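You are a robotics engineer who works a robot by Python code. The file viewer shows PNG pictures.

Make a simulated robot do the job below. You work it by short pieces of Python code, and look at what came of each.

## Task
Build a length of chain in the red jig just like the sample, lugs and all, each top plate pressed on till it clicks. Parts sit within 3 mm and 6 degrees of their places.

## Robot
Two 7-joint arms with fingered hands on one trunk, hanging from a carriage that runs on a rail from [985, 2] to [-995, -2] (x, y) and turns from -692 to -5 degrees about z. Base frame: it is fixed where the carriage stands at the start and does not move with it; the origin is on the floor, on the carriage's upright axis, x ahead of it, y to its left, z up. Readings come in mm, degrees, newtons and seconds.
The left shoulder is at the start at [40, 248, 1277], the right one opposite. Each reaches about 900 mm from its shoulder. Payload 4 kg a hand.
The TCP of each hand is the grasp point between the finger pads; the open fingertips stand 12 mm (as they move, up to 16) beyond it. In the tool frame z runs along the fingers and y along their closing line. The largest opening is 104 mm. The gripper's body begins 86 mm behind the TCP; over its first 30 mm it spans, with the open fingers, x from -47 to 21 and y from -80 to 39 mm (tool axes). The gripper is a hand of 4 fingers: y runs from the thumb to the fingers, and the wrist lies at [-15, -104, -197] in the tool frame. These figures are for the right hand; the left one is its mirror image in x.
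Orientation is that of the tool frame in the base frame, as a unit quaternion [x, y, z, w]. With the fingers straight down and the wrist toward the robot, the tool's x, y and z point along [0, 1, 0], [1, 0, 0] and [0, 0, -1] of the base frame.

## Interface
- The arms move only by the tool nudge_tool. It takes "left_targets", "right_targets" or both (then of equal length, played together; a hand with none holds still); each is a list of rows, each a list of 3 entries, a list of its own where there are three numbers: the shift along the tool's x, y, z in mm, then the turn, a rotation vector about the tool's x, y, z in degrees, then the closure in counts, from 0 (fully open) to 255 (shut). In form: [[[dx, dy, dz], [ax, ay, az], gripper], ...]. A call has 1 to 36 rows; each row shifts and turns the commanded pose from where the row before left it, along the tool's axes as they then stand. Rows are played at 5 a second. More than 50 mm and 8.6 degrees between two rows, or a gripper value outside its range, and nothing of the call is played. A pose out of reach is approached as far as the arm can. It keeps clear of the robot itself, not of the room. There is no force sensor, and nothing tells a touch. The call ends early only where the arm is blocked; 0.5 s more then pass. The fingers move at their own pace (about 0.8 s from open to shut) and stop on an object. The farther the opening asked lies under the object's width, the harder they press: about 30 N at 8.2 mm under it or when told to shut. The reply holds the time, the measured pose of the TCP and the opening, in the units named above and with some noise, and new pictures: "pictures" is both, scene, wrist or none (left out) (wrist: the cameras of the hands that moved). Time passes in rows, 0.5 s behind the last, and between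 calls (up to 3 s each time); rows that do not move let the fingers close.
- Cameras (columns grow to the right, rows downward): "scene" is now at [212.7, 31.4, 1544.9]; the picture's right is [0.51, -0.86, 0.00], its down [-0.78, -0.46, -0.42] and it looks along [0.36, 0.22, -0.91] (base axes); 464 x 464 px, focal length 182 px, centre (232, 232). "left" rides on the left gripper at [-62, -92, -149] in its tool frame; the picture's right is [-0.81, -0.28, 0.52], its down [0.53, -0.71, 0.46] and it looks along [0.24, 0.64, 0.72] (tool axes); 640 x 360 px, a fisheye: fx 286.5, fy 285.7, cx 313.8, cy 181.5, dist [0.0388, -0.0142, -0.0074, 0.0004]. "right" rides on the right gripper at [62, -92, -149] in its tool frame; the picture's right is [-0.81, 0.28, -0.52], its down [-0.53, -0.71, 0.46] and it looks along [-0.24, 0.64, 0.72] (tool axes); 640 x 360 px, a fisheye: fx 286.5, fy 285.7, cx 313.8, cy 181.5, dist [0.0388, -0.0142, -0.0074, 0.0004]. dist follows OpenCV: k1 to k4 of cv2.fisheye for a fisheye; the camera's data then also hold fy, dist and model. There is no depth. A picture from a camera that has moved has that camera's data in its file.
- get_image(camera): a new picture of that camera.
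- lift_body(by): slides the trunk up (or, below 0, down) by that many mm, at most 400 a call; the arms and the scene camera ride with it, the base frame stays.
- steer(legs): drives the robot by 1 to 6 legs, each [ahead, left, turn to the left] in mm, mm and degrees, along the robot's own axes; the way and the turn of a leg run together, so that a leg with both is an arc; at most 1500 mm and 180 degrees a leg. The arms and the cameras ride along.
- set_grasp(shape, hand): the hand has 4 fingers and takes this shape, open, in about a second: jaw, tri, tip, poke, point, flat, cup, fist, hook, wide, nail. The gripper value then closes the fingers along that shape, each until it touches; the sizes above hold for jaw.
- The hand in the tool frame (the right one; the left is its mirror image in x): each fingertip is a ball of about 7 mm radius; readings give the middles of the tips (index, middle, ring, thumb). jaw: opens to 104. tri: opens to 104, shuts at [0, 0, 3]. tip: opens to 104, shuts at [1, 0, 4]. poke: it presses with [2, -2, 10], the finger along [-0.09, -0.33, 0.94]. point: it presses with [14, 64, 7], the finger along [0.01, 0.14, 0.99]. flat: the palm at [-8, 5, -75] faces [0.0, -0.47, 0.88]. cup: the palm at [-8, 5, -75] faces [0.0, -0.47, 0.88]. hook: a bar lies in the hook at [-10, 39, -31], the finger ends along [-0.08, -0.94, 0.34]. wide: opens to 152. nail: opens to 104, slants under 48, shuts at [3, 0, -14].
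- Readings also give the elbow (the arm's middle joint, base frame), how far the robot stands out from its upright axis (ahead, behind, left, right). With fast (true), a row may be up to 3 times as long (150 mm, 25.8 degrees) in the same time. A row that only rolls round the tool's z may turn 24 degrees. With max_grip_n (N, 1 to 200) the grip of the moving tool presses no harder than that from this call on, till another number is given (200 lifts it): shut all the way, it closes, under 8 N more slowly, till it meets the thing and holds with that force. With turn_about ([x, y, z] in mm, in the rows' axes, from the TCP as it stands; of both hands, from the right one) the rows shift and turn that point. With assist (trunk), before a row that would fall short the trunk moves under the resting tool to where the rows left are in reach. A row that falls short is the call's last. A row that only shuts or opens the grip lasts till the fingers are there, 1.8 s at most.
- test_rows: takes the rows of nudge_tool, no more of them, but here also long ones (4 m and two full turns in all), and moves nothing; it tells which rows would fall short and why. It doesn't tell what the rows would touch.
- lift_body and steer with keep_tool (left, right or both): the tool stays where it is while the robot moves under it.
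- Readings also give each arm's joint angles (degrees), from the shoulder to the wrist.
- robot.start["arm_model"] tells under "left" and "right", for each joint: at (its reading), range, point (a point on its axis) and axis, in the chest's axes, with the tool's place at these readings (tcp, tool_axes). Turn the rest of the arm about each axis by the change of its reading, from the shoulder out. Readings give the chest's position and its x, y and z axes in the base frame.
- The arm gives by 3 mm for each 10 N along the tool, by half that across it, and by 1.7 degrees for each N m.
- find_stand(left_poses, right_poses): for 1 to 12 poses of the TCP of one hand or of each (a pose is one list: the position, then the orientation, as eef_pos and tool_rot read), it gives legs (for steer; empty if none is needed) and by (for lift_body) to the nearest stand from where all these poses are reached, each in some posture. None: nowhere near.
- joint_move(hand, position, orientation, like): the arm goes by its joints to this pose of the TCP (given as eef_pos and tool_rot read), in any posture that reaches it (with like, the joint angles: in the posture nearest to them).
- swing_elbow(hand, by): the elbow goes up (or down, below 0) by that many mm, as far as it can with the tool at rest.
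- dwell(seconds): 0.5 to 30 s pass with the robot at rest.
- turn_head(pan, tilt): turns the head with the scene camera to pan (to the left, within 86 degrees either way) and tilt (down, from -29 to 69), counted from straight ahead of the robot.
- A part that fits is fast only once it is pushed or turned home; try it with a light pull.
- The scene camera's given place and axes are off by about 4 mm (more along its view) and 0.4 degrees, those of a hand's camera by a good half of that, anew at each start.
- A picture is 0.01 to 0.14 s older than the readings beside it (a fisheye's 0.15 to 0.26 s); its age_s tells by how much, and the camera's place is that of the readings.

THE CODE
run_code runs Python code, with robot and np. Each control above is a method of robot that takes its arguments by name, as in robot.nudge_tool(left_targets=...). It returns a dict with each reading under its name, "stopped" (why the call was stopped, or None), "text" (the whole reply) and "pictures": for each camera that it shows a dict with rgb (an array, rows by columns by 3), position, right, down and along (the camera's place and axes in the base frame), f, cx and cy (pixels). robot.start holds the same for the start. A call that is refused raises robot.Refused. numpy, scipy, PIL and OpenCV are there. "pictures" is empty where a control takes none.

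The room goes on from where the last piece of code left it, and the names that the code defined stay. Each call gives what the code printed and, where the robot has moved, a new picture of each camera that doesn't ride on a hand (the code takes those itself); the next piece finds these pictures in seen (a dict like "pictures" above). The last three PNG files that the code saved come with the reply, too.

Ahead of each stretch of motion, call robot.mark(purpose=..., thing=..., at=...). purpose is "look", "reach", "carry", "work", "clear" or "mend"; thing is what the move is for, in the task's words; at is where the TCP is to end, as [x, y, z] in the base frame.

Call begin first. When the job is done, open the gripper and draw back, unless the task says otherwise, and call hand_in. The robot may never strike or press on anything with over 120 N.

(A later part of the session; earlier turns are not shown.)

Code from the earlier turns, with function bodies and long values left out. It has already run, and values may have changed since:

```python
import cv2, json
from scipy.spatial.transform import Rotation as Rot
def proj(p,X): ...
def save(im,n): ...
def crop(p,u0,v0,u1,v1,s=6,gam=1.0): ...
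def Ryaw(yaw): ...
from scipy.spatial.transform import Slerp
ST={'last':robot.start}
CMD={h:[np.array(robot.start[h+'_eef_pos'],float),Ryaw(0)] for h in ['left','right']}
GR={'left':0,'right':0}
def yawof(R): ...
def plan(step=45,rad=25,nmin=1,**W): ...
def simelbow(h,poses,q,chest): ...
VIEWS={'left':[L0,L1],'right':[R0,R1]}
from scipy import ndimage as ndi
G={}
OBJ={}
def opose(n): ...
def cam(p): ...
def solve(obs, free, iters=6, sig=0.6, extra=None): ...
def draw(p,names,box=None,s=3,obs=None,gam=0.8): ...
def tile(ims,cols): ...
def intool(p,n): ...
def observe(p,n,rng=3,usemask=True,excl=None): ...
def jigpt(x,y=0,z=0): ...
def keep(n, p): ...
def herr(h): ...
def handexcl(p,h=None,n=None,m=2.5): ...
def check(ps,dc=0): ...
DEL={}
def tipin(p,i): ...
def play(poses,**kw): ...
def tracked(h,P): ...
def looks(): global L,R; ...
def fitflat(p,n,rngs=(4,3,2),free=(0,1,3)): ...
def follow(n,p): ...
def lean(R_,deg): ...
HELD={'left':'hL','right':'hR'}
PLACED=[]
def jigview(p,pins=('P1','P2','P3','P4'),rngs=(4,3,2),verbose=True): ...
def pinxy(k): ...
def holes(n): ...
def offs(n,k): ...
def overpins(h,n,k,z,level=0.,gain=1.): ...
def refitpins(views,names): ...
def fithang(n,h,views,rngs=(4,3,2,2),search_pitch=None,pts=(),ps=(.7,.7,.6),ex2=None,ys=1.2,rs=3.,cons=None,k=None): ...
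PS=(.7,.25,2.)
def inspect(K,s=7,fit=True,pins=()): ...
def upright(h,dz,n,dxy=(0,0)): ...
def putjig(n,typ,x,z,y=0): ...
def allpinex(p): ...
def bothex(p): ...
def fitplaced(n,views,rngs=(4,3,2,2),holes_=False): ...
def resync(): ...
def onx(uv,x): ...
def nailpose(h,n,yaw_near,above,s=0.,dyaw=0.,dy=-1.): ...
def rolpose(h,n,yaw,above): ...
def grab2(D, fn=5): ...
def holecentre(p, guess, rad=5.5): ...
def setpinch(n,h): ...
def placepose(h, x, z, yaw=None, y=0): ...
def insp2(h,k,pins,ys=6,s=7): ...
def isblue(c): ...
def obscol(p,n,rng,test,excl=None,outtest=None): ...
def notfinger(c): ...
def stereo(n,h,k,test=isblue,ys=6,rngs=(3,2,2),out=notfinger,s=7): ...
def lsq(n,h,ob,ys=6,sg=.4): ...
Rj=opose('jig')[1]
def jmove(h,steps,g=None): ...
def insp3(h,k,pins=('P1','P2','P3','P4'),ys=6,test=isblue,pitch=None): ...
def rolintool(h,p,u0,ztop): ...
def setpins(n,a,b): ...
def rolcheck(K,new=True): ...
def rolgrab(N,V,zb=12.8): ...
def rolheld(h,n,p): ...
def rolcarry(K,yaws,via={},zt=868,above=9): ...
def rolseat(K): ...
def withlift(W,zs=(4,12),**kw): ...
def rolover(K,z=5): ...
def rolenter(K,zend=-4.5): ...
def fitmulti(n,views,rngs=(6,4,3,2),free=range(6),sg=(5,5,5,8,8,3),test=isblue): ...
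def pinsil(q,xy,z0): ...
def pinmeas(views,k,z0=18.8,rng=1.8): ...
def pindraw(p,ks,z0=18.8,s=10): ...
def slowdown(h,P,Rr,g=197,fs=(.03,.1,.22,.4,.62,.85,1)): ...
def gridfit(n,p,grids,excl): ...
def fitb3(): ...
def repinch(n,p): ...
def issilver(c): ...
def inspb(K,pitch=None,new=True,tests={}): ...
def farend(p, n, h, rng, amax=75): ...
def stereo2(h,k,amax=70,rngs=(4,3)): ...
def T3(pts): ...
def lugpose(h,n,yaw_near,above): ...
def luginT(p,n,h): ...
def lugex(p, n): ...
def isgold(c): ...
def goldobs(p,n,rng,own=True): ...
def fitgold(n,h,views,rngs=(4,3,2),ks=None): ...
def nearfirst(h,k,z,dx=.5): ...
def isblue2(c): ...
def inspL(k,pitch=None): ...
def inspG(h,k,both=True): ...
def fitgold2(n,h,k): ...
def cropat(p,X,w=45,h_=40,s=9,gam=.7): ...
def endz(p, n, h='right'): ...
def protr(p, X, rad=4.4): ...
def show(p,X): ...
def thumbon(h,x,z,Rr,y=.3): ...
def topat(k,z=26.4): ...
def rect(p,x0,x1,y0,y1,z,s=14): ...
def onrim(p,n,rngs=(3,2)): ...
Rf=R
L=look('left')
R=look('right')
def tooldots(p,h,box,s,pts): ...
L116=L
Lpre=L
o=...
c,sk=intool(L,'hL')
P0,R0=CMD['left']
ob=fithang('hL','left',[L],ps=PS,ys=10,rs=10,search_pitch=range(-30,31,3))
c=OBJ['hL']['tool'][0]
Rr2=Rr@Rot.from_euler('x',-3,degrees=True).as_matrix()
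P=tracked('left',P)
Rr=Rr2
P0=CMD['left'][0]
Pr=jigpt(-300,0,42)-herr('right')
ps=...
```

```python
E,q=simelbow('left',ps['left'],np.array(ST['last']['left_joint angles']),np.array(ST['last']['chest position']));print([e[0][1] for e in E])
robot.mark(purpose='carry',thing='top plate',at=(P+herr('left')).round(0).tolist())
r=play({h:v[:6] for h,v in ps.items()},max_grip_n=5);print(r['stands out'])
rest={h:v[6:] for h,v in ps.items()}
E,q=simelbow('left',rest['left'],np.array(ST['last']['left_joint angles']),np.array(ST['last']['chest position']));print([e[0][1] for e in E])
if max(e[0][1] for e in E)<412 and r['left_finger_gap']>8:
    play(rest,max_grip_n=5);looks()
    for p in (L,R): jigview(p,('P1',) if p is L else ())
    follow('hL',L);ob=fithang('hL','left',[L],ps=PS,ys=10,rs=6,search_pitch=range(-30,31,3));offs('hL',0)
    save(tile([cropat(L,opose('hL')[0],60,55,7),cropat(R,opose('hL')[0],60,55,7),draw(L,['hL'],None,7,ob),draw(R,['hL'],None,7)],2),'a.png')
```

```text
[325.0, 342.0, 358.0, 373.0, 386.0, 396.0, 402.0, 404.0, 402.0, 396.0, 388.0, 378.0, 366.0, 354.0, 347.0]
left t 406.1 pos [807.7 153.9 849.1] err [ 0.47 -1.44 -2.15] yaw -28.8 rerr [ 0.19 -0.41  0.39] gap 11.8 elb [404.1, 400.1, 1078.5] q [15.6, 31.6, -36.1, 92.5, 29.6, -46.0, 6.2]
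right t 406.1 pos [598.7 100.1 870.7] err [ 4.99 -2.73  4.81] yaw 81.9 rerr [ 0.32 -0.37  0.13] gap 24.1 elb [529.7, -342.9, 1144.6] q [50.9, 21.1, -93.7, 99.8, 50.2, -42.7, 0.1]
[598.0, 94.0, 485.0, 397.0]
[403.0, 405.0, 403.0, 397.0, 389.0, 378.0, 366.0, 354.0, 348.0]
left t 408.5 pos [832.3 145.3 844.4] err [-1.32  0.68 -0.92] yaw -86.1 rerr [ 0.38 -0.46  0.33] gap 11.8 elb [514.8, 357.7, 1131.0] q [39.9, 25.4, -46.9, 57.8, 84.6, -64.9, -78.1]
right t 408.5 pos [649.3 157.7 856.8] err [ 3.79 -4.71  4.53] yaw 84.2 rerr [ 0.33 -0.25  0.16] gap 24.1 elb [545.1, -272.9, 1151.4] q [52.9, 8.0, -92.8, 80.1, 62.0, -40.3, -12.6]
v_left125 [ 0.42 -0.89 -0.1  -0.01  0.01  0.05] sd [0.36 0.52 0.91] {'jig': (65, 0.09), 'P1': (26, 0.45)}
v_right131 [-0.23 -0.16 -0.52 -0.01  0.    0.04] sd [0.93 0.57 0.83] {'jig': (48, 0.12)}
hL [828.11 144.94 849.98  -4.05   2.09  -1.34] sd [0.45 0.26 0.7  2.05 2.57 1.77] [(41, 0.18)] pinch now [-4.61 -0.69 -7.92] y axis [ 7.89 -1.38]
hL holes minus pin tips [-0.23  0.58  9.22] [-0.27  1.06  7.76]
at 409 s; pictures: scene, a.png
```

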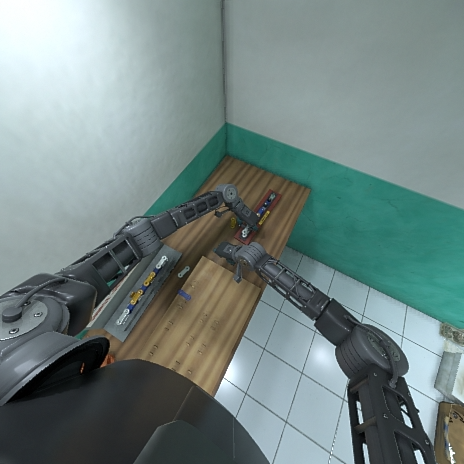

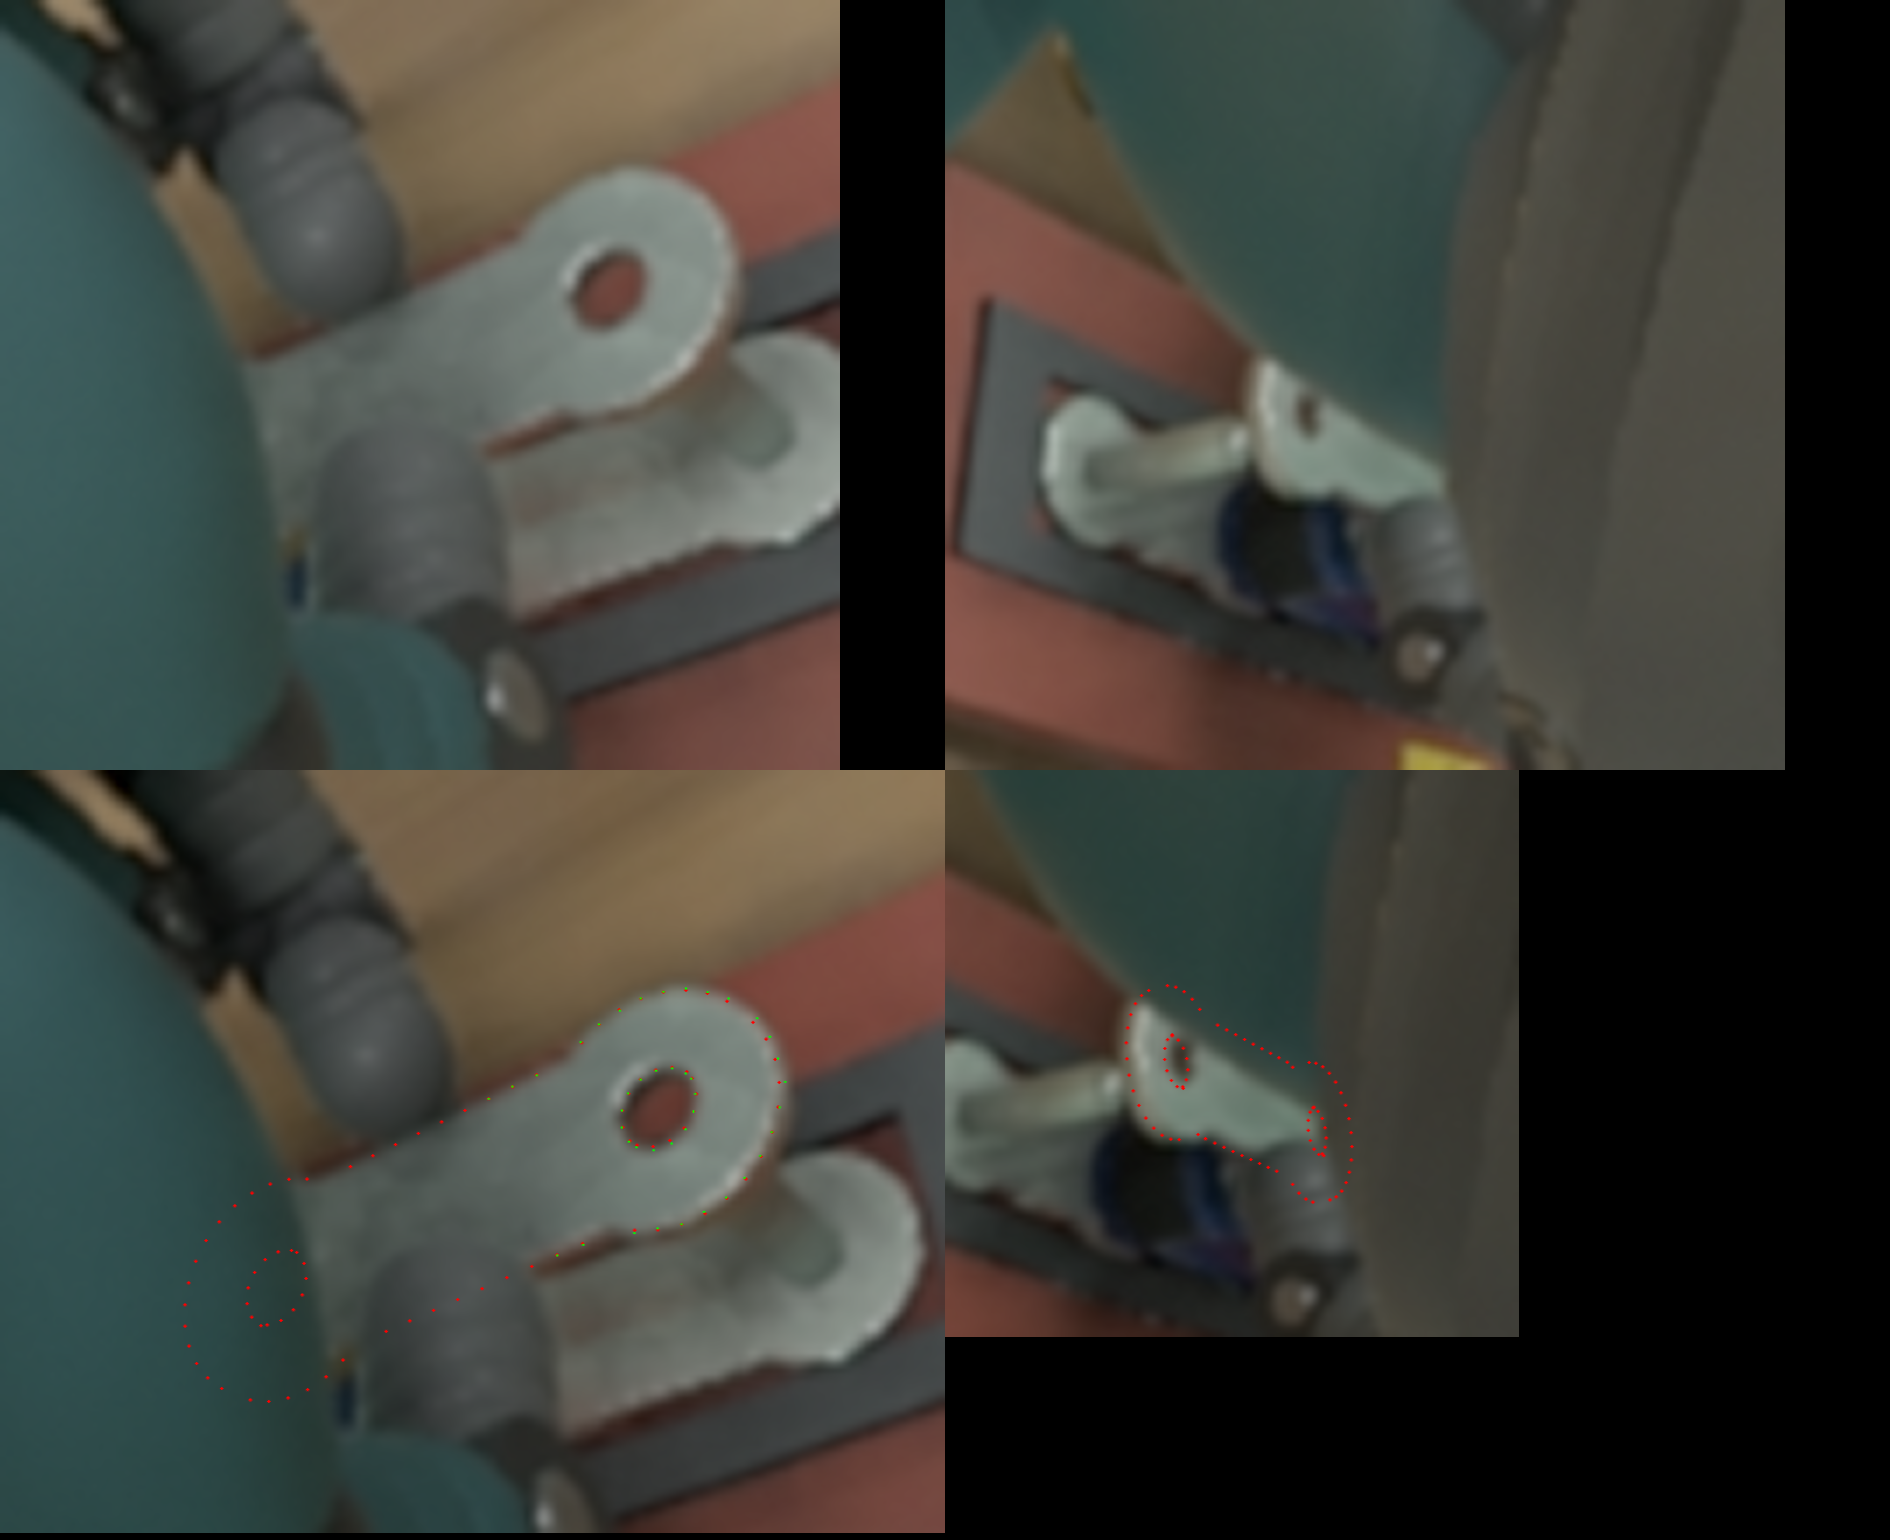

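```python
print(PS)
a=pinmeas([R,L116,Rf],0,z0=6);b=pinmeas([VIEWS['left'][115],L116,VIEWS['left'][120]],1,z0=23)
def nearend(p,n,rng):
    C_,Ro=opose(n);e=handexcl(p,p['h'],n,1.0)
    return observe(p,n,rng,False,lambda X,uv,T:e(X,uv,T)|((X-C_)@Rj[:,0]>-8))
def stereoL(k,rngs=(3,2)):
    o=fithang('hL','left',[L],k=k,ps=PS,ys=10,rs=6)
    for rng in rngs:
        o2=nearend(R,'hL',rng);ob=o+([o2] if o2 else []);lsq('hL','left',ob,10)
    offs('hL',k);ims=[]
    for p in(L,R):
        c=proj(cam(p),holes('hL')[0]).round().astype(int);c=np.clip(c,[50,45],[590,315]);ims.append(draw(p,['hL'],[c[0]-50,c[1]-45,c[0]+50,c[1]+45],9,ob,.7))
        for kk in (k,k+1):
            u=proj(cam(p),pinxy(kk));cv2.circle(ims[-1],(int((u[0]-c[0]+50.5)*9),int((u[1]-c[1]+45.5)*9)),3,(255,0,255),-1)
    save(tile(ims,2),'a.png');return ob
ob=stereoL(0)
```

```text
(0.7, 0.25, 2.0)
pin 0 model [-140.5    0.7] seen [[-139.7, 0.3], [-139.1, 1.3], [-138.9, -1.1], [-138.7, 0.7]] [0.39, 0.27, 0.41]
pin 1 model [-100.5    1. ] seen [[-100.7, -0.8], [-98.7, 0.4], [-98.7, 0.2], [-99.5, -0.2]] [0.49, 0.47, 0.39]
hL [828.1  144.94 849.98  -4.08   2.13  -1.32] sd [0.45 0.26 0.7  2.05 2.56 1.76] [(41, 0.16)] pinch now [-4.61 -0.69 -7.92] y axis [ 7.92 -1.4 ]
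hL [828.11 145.73 850.98  -2.66   0.84  -0.01] sd [0.08 0.13 0.14 0.4  0.36 0.79] pinch now [-4.57 -1.43 -8.97] y axis [ 6.58 -2.73] [array([ 0.6,  0.1,  0.2,  1.1,  1.3,  1.3,  1.1, -0.7, -1. , -0.9, -0.6, -0.6, -0.5, -0.7, -1.2, -0.4, -0.2,  2.6,  2.4, -1.2,  1. ,  0.3,  0.3,  0.3,  0.3,
        0.2,  0.2,  0.5, -0.2, -0.4,  0.4, -0.1,  0.1, -0. , -0.1, -0.4, -1.5,  1.8,  2. , -0.5, -0.1, -0.2, -0.5,  0.3,  0. , -0.1])]
hL [828.05 145.92 851.15  -2.51   0.88   0.66] sd [0.08 0.13 0.19 0.4  0.47 0.8 ] pinch now [-4.62 -1.6  -9.15] y axis [ 6.43 -3.4 ] [array([ 0.8,  0.4,  0.3,  1.2,  1.5,  1.5,  1.3, -0.5, -0.8, -0.7, -0.4, -0.3, -0.4, -0.4, -1.3, -0.1,  0. ,  0.2, -1.2, -1. ,  1.1,  0.2,  0.2,  0.3,  0.2,
        0.1,  0.1,  0.4, -0.2, -0.3,  0.4,  0.2,  0.3,  0.2,  0.1, -0.2, -1.8, -0.3,  0.2, -0. , -0.5])]
hL holes minus pin tips [-0.37  1.02  9.96] [-0.42  2.58  9.35]
at 409 s; pictures: a.png
```

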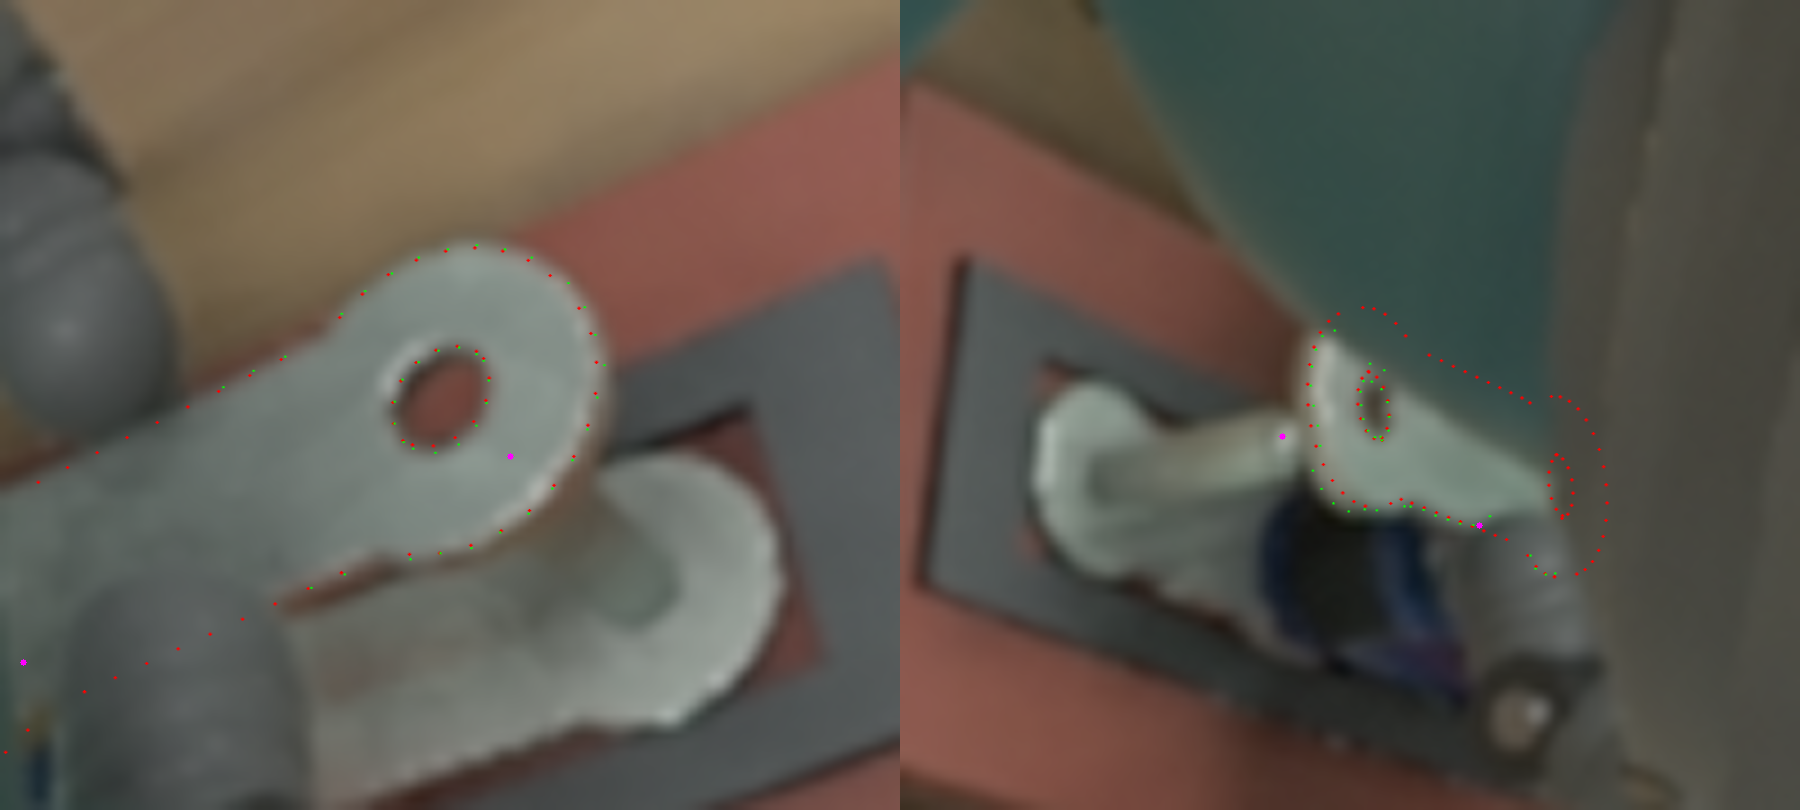

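```python
setpins('P1',(-139.5,.3),(-99.5,.1))
def nearend(p,n,rng):
    C_,Ro=opose(n);sg=-np.sign(Ro[:,0]@Rj[:,0]);q=cam(p);im=p['rgb']
    teal=ndi.binary_dilation((im[...,1]>im[...,0]*1.25)&(im.max(2)<90),iterations=3)
    return observe(p,n,rng,False,lambda X,uv,T:(X[:,0]*sg<4)|teal[np.clip(uv[:,1].round().astype(int),0,359),np.clip(uv[:,0].round().astype(int),0,639)])
for p in (L,R): jigview(p,('P1',) if p is L else ())
ob=stereoL(0)
```

```text
v_left125 [ 0.43 -0.84  0.07 -0.01  0.01  0.05] sd [0.36 0.51 0.89] {'jig': (66, 0.1), 'P1': (25, 0.24)}
v_right131 [-0.24 -0.14 -0.52 -0.01  0.    0.04] sd [0.93 0.57 0.83] {'jig': (48, 0.11)}
hL [828.13 144.99 850.15  -4.01   2.08  -1.32] sd [0.45 0.26 0.7  2.05 2.57 1.77] [(41, 0.19)] pinch now [-4.61 -0.7  -7.91] y axis [ 7.85 -1.41]
hL [827.93 145.08 850.21  -4.64   3.14  -0.7 ] sd [0.11 0.22 0.34 0.63 0.82 0.83] pinch now [-4.78 -0.77 -7.96] y axis [ 8.49 -2.01] [array([ 1.5,  1.5,  1.4, -0.3, -0.6, -0.5, -0.3, -0.2, -0.3, -0.5, -0.3,  2.5,  0.2,  0.1,  0.2,  0.1,  0. ,  0.1,  0.4, -0.3, -0.6])]
hL [827.91 145.18 850.45  -4.62   2.78  -0.34] sd [0.11 0.23 0.33 0.66 0.8  0.81] pinch now [-4.79 -0.85 -8.2 ] y axis [ 8.49 -2.37] [array([ 1.6,  1.7,  1.4, -0.3, -0.6, -0.3, -0.2, -0.2, -0.2, -0.3, -0.2, -0. ,  0.2,  0.1,  0.2,  0.1, -0. ,  0. ,  0.4, -0.3, -0.4])]
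hL holes minus pin tips [-1.44  1.4   9.92] [-1.49  1.99  7.98]
at 409 s; pictures: a.png
```

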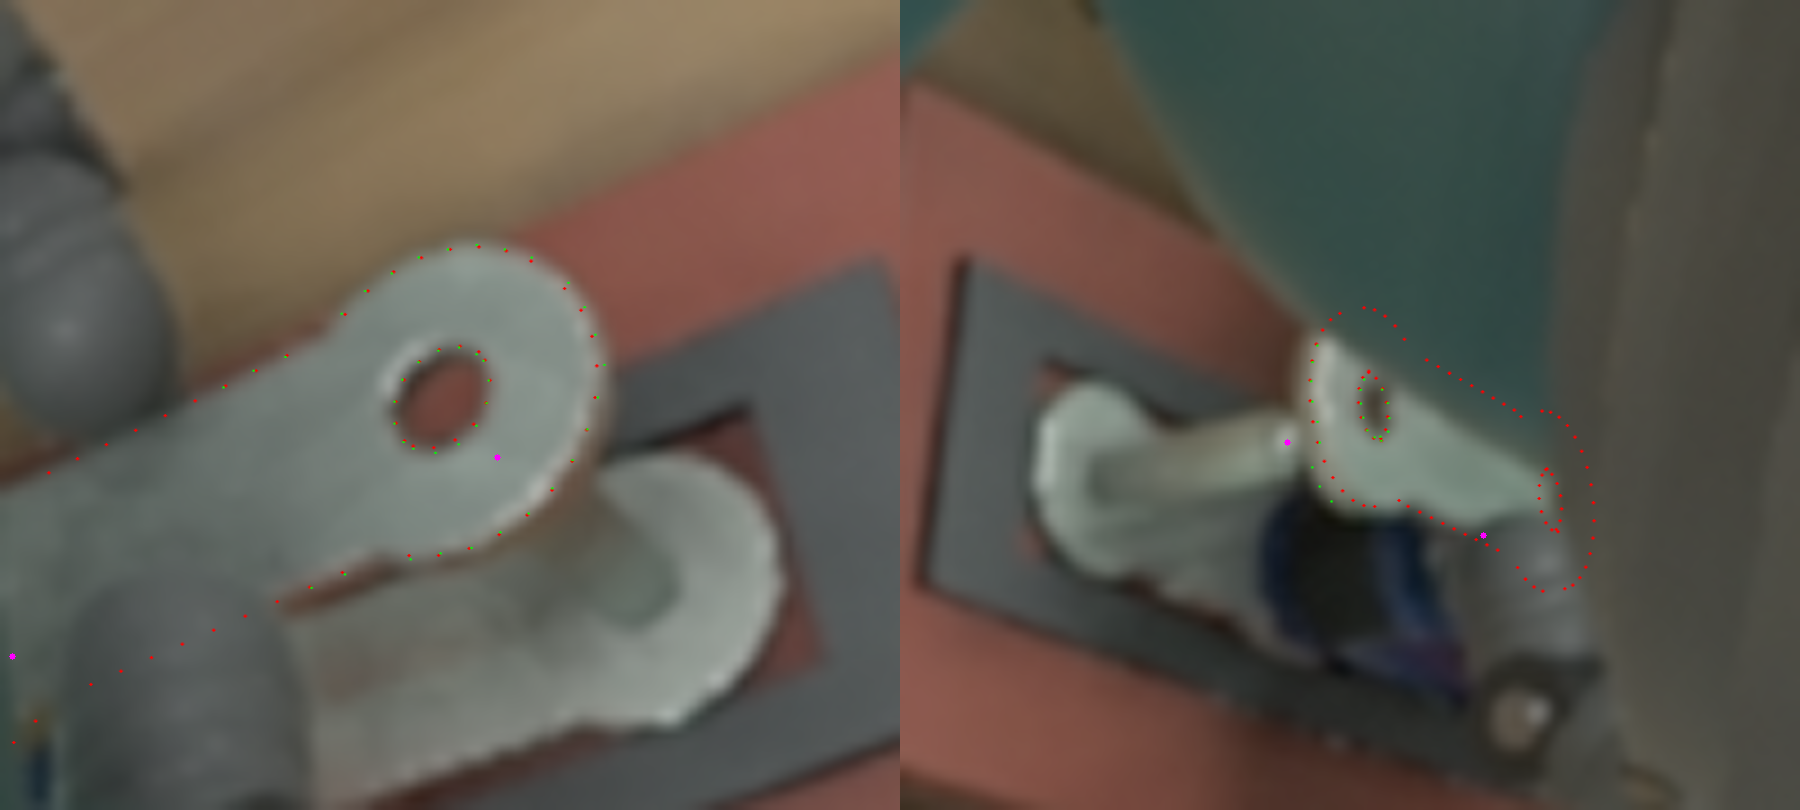

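```python
P,Rr=overpins('left','hL',0,2.2,level=.6);print(P-CMD['left'][0],np.degrees(Rot.from_matrix(Rr@CMD['left'][1].T).as_rotvec()))
P0=CMD['left'][0]
play({'left':[(P0+(P-P0)*[1,1,.5],Rr,255),(P,Rr,255)]},max_grip_n=5);looks()
for p in (L,R): jigview(p,('P1',) if p is L else ())
follow('hL',L);ob=stereoL(0)
```

```text
[ 1.44 -1.92 -6.58] [-0.16 -1.66 -0.84]
left t 410.0 pos [834.4 141.3 838.2] err [-0.66 -1.4  -0.54] yaw -87.2 rerr [ 0.24 -0.55  0.19] gap 11.8 elb [513.0, 358.4, 1123.9] q [39.5, 24.8, -46.7, 57.0, 84.5, -63.7, -80.7]
v_left126 [-0.85 -1.11  0.27 -0.02  0.   -0.04] sd [0.35 0.5  0.86] {'jig': (68, 0.08), 'P1': (24, 0.21)}
v_right132 [-0.23 -0.32 -0.42 -0.01  0.    0.02] sd [0.91 0.57 0.83] {'jig': (45, 0.1)}
hL [830.07 142.84 844.11  -5.2    0.51  -0.88] sd [0.45 0.26 0.69 2.   2.5  1.71] [(41, 0.12)] pinch now [-4.67 -0.68 -8.01] y axis [ 8.09 -1.81]
hL [830.06 143.03 844.32  -4.94   0.41   0.06] sd [0.09 0.16 0.23 0.52 0.63 0.73] pinch now [-4.67 -0.85 -8.23] y axis [ 7.87 -2.76] [array([ 0.8,  0.7,  0.5,  0.4,  1.5,  1.5, -0.5, -0.4, -0.4, -0.2, -0.4, -0.3, -0.2, -0.2,  0. ,  0.2,  0.1, -0.4, -0.1, -0.1, -0.3, -0. ,  0.2,  0.1, -0. ,
       -0.1, -0.2, -0.2, -0. ,  0.3, -0. , -0.5, -0.1, -0.1,  0. ,  0.3,  0.3])]
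hL [830.03 142.92 844.16  -5.21   0.8   -0.48] sd [0.09 0.17 0.26 0.54 0.67 0.75] pinch now [-4.7  -0.76 -8.07] y axis [ 8.11 -2.21] [array([ 0.8,  0.8,  0.6,  0.4, -0.1,  1.6, -0.4, -0.2, -0.2, -0.1, -0.3, -0.2, -0.2, -0.2,  0.1,  0.3, -0.4, -0.1, -0.1, -0.3,  0. ,  0.3,  0.2,  0. , -0.1,
       -0.1, -0.2,  0. ,  0.4, -0. , -0.4, -0.1, -0.1, -0. ])]
hL holes minus pin tips [ 0.85 -0.45  2.94] [ 0.84 -0.28  2.38]
at 411 s; pictures: scene, a.png
```

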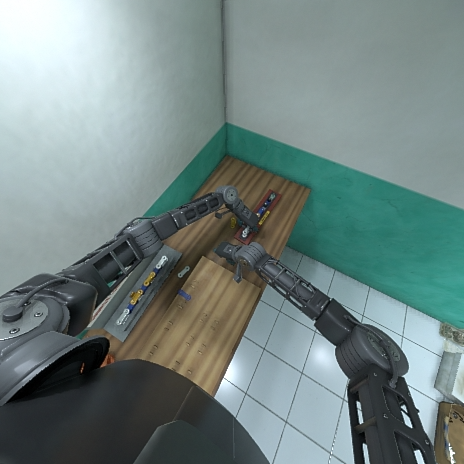

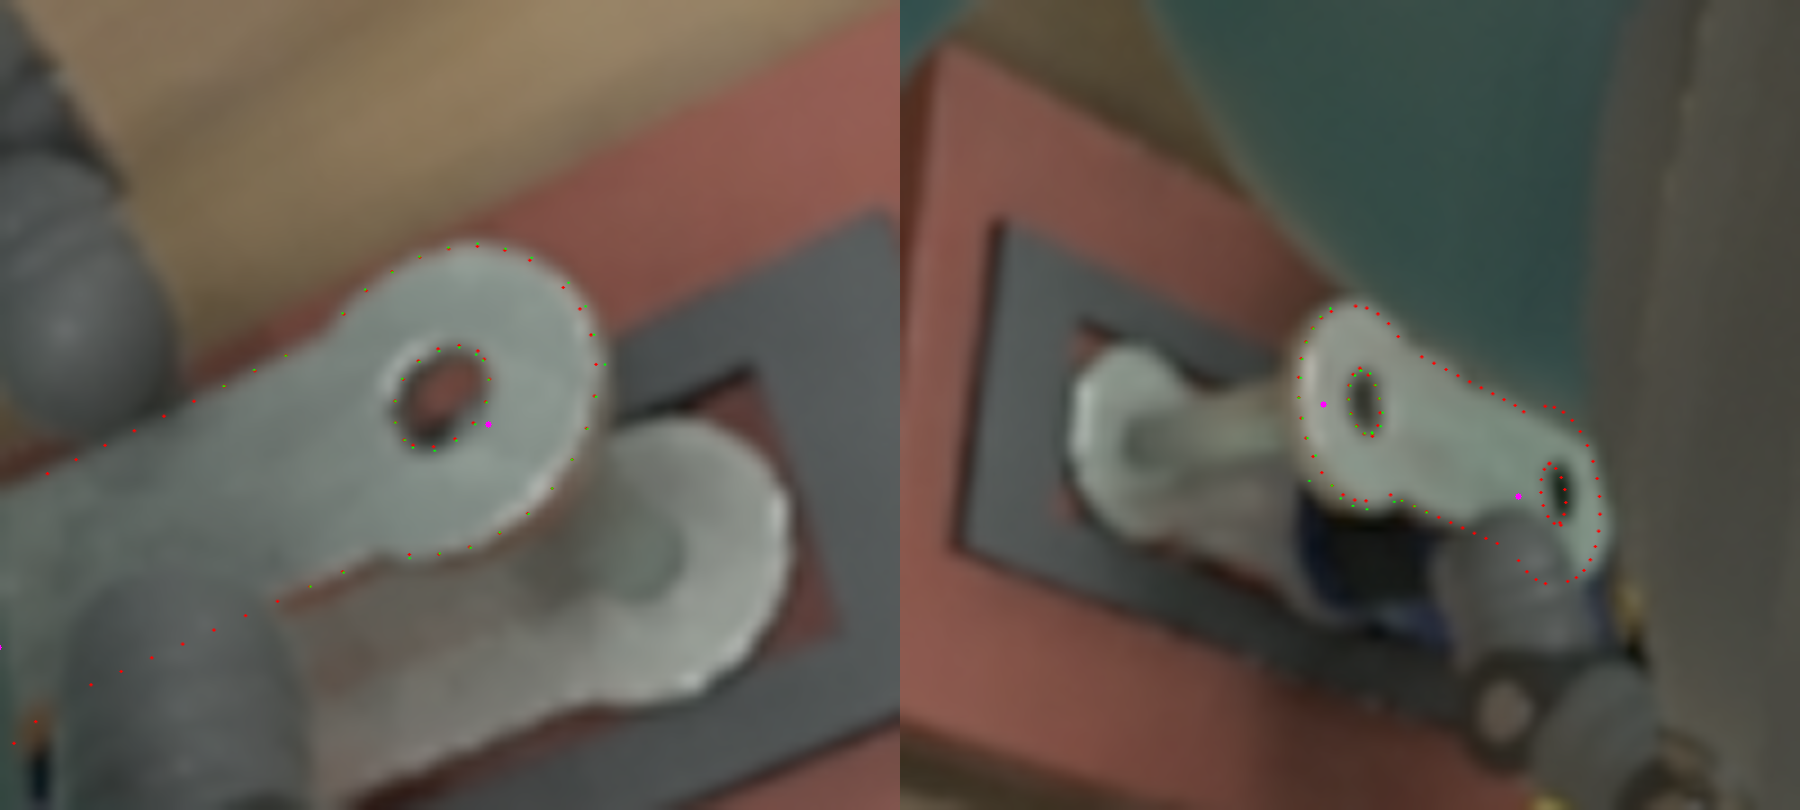

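```python
play({'left':jmove('left',[(-.7,.35,-1.8),(-.7,.35,-3.6),(-.7,.35,-5.0)])},max_grip_n=5);looks()
for p in (L,R): jigview(p,('P1',) if p is L else ())
follow('hL',L);ob=stereoL(0);print(L['rd']['left_finger_gap'],L['rd']['left_fingertips'],herr('left'))
```

```text
left t 411.5 pos [834.3 142.6 832.9] err [-0.1  -0.51 -0.84] yaw -87.2 rerr [ 0.24 -0.55  0.19] gap 11.9 elb [513.4, 356.6, 1128.0] q [39.4, 24.4, -46.6, 56.0, 84.5, -63.5, -81.6]
v_left127 [-1.23 -1.31  0.15 -0.03  0.01 -0.05] sd [0.34 0.51 0.84] {'jig': (65, 0.06), 'P1': (22, 0.1)}
v_right133 [-0.2  -0.29 -0.48 -0.01  0.01  0.02] sd [0.9  0.56 0.83] {'jig': (44, 0.1)}
hL [829.47 143.47 838.61  -5.63  -0.38   0.13] sd [0.5  0.27 0.72 2.2  2.79 2.78] [(26, 0.15)] pinch now [-4.59 -0.68 -8.02] y axis [ 8.59 -2.79]
hL [829.26 143.8  839.14  -6.34   0.51   1.26] sd [0.13 0.17 0.24 0.56 0.68 0.95] pinch now [-4.74 -0.95 -8.56] y axis [ 9.34 -3.89] [array([ 0.4, -0.3, -0.5, -0.6,  1.5, -0.1,  0.1,  0.3, -0.2, -0.1,  0.1,  0.5,  0.5,  0.3,  0.1, -0. , -0.1, -0.2, -0.2, -0.5,  0.5,  0.3, -0.9, -0.5,  2.1,
        1.5,  1. ,  0.7,  0.6, -1.1, -0.9, -0.4, -0.5, -0.4,  0.1,  0.1,  0. ,  0.3,  0.2])]
hL [829.07 143.76 839.1   -6.71   0.79   0.5 ] sd [0.13 0.17 0.24 0.56 0.68 0.91] pinch now [-4.93 -0.94 -8.52] y axis [ 9.67 -3.12] [array([ 0.6, -0.1, -0.3, -0.4, -0.1,  0.1,  0.3,  0. , -0.1,  0. ,  0.3,  0.4,  0.3,  0.2,  0. , -0. , -0.1, -0.1, -0. ,  0.8,  0.4,  0.3, -0.8, -0.5, -0.2,
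       -0.3,  1.4,  1. ,  0.7, -1.1, -1. , -0.5, -0.6, -0.5,  0.2,  0.1,  0.2,  0.4,  0.3])]
hL holes minus pin tips [-0.17  0.82 -2.13] [-0.19 -0.05 -2.68]
11.9 [[-4.0, 12.4, -12.9], [7.9, -2.8, -56.7], [25.7, -4.5, -65.0], [-3.0, -14.9, -14.1]] [ 0.65 -0.55 -1.72]
at 412 s; pictures: scene, a.png
```

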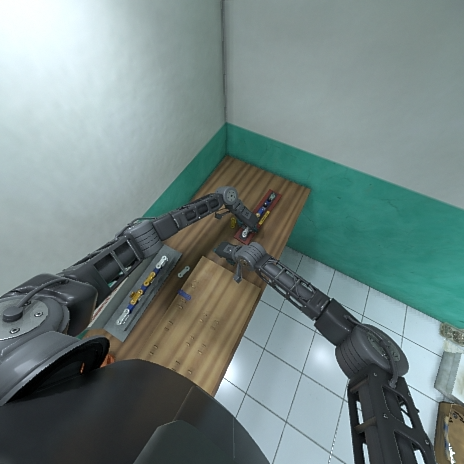

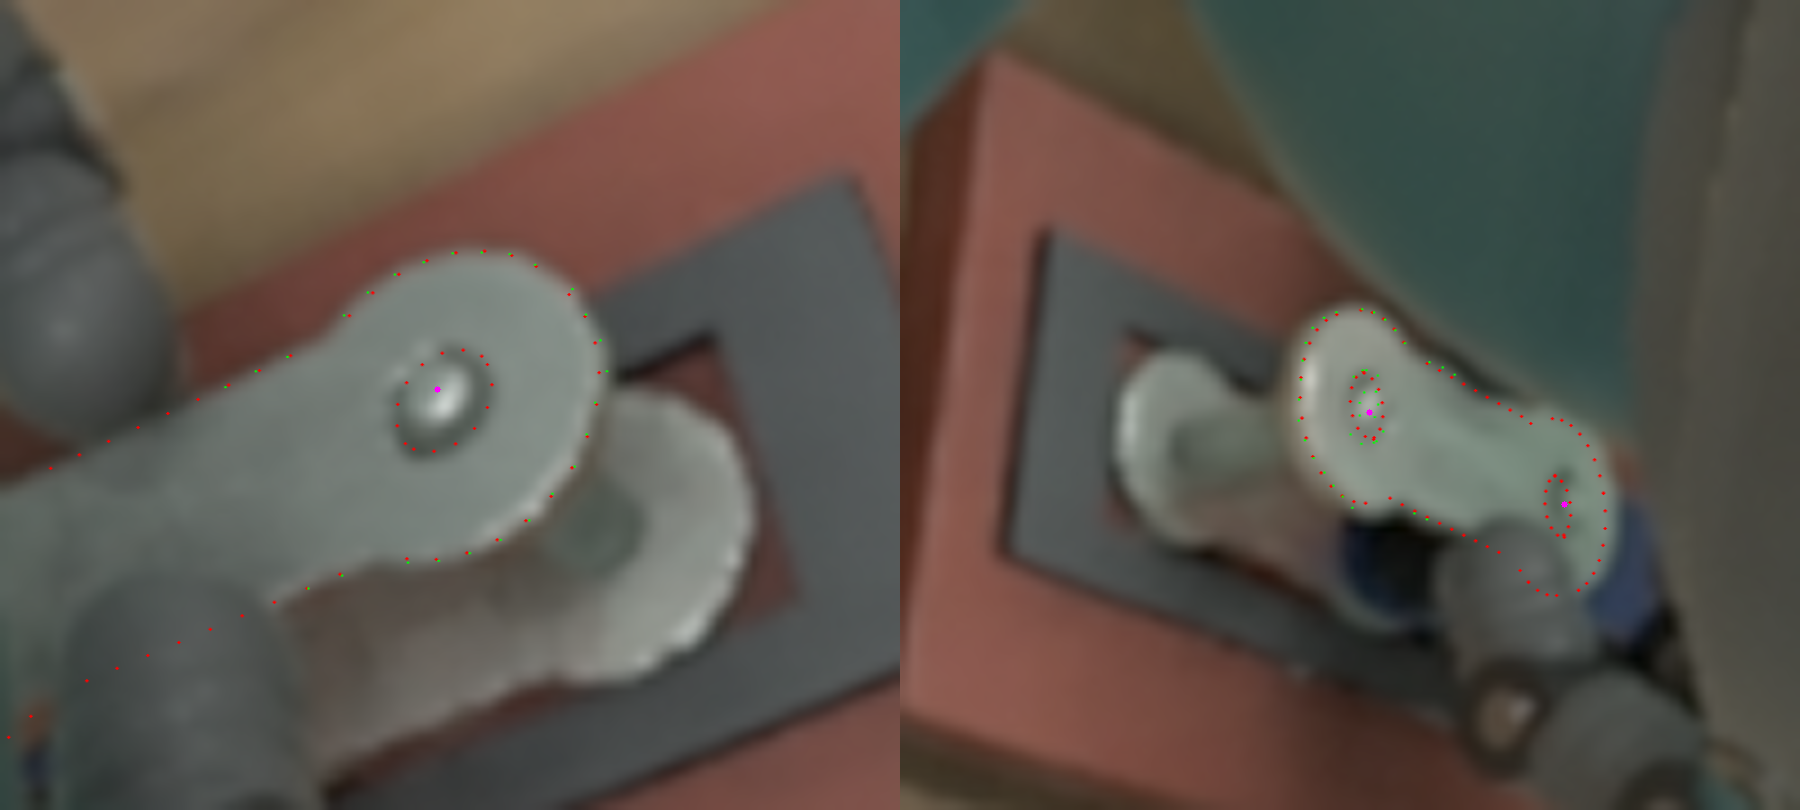

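```python
P0,R0=CMD['left']
Pt,Rt2=nailpose('right','t2',77,45);Pt=tracked('right',Pt);print(Pt,yawof(Rt2))
rel_={'left':[(P0+[0,0,-.5],R0,255),(P0+[0,0,-.5],R0,200),(P0+[0,0,-.5],R0,195)],'right':[(CMD['right'][0],CMD['right'][1],197)]*3}
gl=GR['left'];GR['left']=195
pm=plan(step=35,rad=12,left=[(P0+[0,0,22],R0,195),(P0+[0,0,50],Ryaw(-80),197)],right=[(CMD['right'][0]*.35+Pt*.65+[0,0,12],Ryaw(79),197),(Pt,Rt2,197)]);GR['left']=gl
ps={h:rel_[h]+pm[h] for h in pm};check(ps)
ext={'left':ps['left']+[ps['left'][-1]]*2,'right':ps['right']+[(Pt-[0,0,z],Rt2,197) for z in (25,48)]};check(ext)
print([p[0].round(0).tolist() for p in ps['right']],[p[0].round(0).tolist() for p in ps['left']])
```

```text
[517.24 306.32 832.61] 76.85465201842597
left q [ 41.  27. -48.  66.  79. -65. -64.] elb [507.0, 376.0, 1137.0] max elbow y 376.0 ikerr 0.0
right q [ 39. -14. -96.  69.  30. -45.  18.] elb [487.0, -142.0, 1107.0] max elbow y -142.0 ikerr 0.0
rows 10 clear [64. 64. 64. 70. 81. 88. 84. 84. 85. 85.]
every row is in reach
left q [ 41.  27. -48.  66.  79. -65. -64.] elb [507.0, 376.0, 1137.0] max elbow y 376.0 ikerr 0.0
right q [ 36. -16. -98.  59.  30. -38.  16.] elb [470.0, -129.0, 1101.0] max elbow y -129.0 ikerr 0.0
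rows 12 clear [ 64.  64.  64.  70.  81.  88.  84.  84.  85.  85. 101. 116.]
every row is in reach
[[646.0, 162.0, 852.0], [646.0, 162.0, 852.0], [646.0, 162.0, 852.0], [633.0, 176.0, 852.0], [611.0, 201.0, 852.0], [588.0, 226.0, 852.0], [566.0, 251.0, 851.0], [544.0, 276.0, 844.0], [526.0, 297.0, 836.0], [517.0, 306.0, 833.0]] [[834.0, 143.0, 833.0], [834.0, 143.0, 833.0], [834.0, 143.0, 833.0], [834.0, 143.0, 840.0], [834.0, 143.0, 851.0], [834.0, 143.0, 860.0], [834.0, 143.0, 867.0], [834.0, 143.0, 875.0], [834.0, 143.0, 881.0], [834.0, 143.0, 884.0]]
at 412 s; pictures: scene
```

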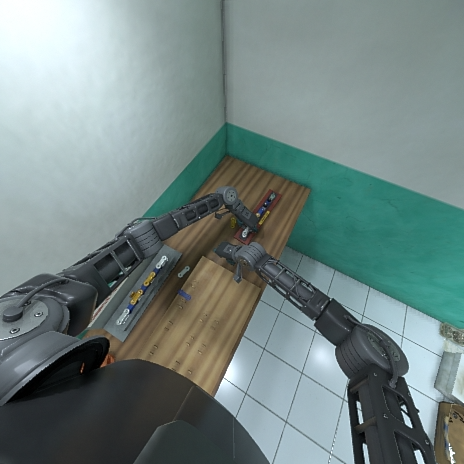

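```python
Pt,Rt2=nailpose('right','t2',77,55);Pt=tracked('right',Pt)
gl=GR['left'];GR['left']=195
pm=plan(step=35,rad=12,left=[(P0+[0,0,22],R0,195),(P0+[0,0,50],R0,197)],right=[(CMD['right'][0]*.35+Pt*.65+[0,0,6],Ryaw(79),197),(Pt,Rt2,197)]);GR['left']=gl
ps={h:rel_[h]+pm[h] for h in pm}
robot.mark(purpose='reach',thing='top plate',at=(Pt+herr('right')).round(0).tolist())
play(ps,max_grip_n=5);HELD['left']=None;putjig('T1','top',-119.5,25.2,.2);PLACED.append('T1');looks()
jigview(L,());ob=fitplaced('T1',[L])
o=fitflat(R,'t2',(6,4,3,2));c,sk=intool(R,'t2');print(c-DEL['right'],sk)
save(tile([crop(L,280,130,480,300,5,.8),draw(R,['t2'],[200,100,400,270],5,[o])],2),'a.png');save(crop(R,0,0,640,360,2.5,.8),'b.png')
```

```text
left t 415.1 pos [834.1 142.8 881.9] err [-0.3  -0.31 -1.84] yaw -87.2 rerr [ 0.24 -0.55  0.19] gap 23.3 elb [511.5, 380.6, 1136.9] q [40.9, 29.1, -48.0, 65.5, 85.3, -65.5, -74.0]
right t 415.1 pos [520.1 301.3 849.5] err [ 2.86 -5.02  6.89] yaw 77.3 rerr [ 0.2  -0.25  0.4 ] gap 24.1 elb [471.1, -152.5, 1097.9] q [36.2, -12.7, -91.1, 72.9, 28.8, -49.2, 12.5]
v_left128 [-0.25 -0.22  0.14 -0.    0.    0.05] sd [0.32 0.44 0.64] {'jig': (84, 0.05)}
T1 jig (array([-120.06,    1.57,   27.59]), np.float64(-0.7065416525880295), array([2.12, 0.07])) sd [1.01 1.68 3.25 1.68 3.39 3.76] [(34, 0.09)]
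t2 [522.31 302.07   0.   -13.19   0.     0.  ] 52 0.1
[-1.04  1.22 48.91] 0.3805538320112589
at 416 s; pictures: scene, a.png, b.png
```

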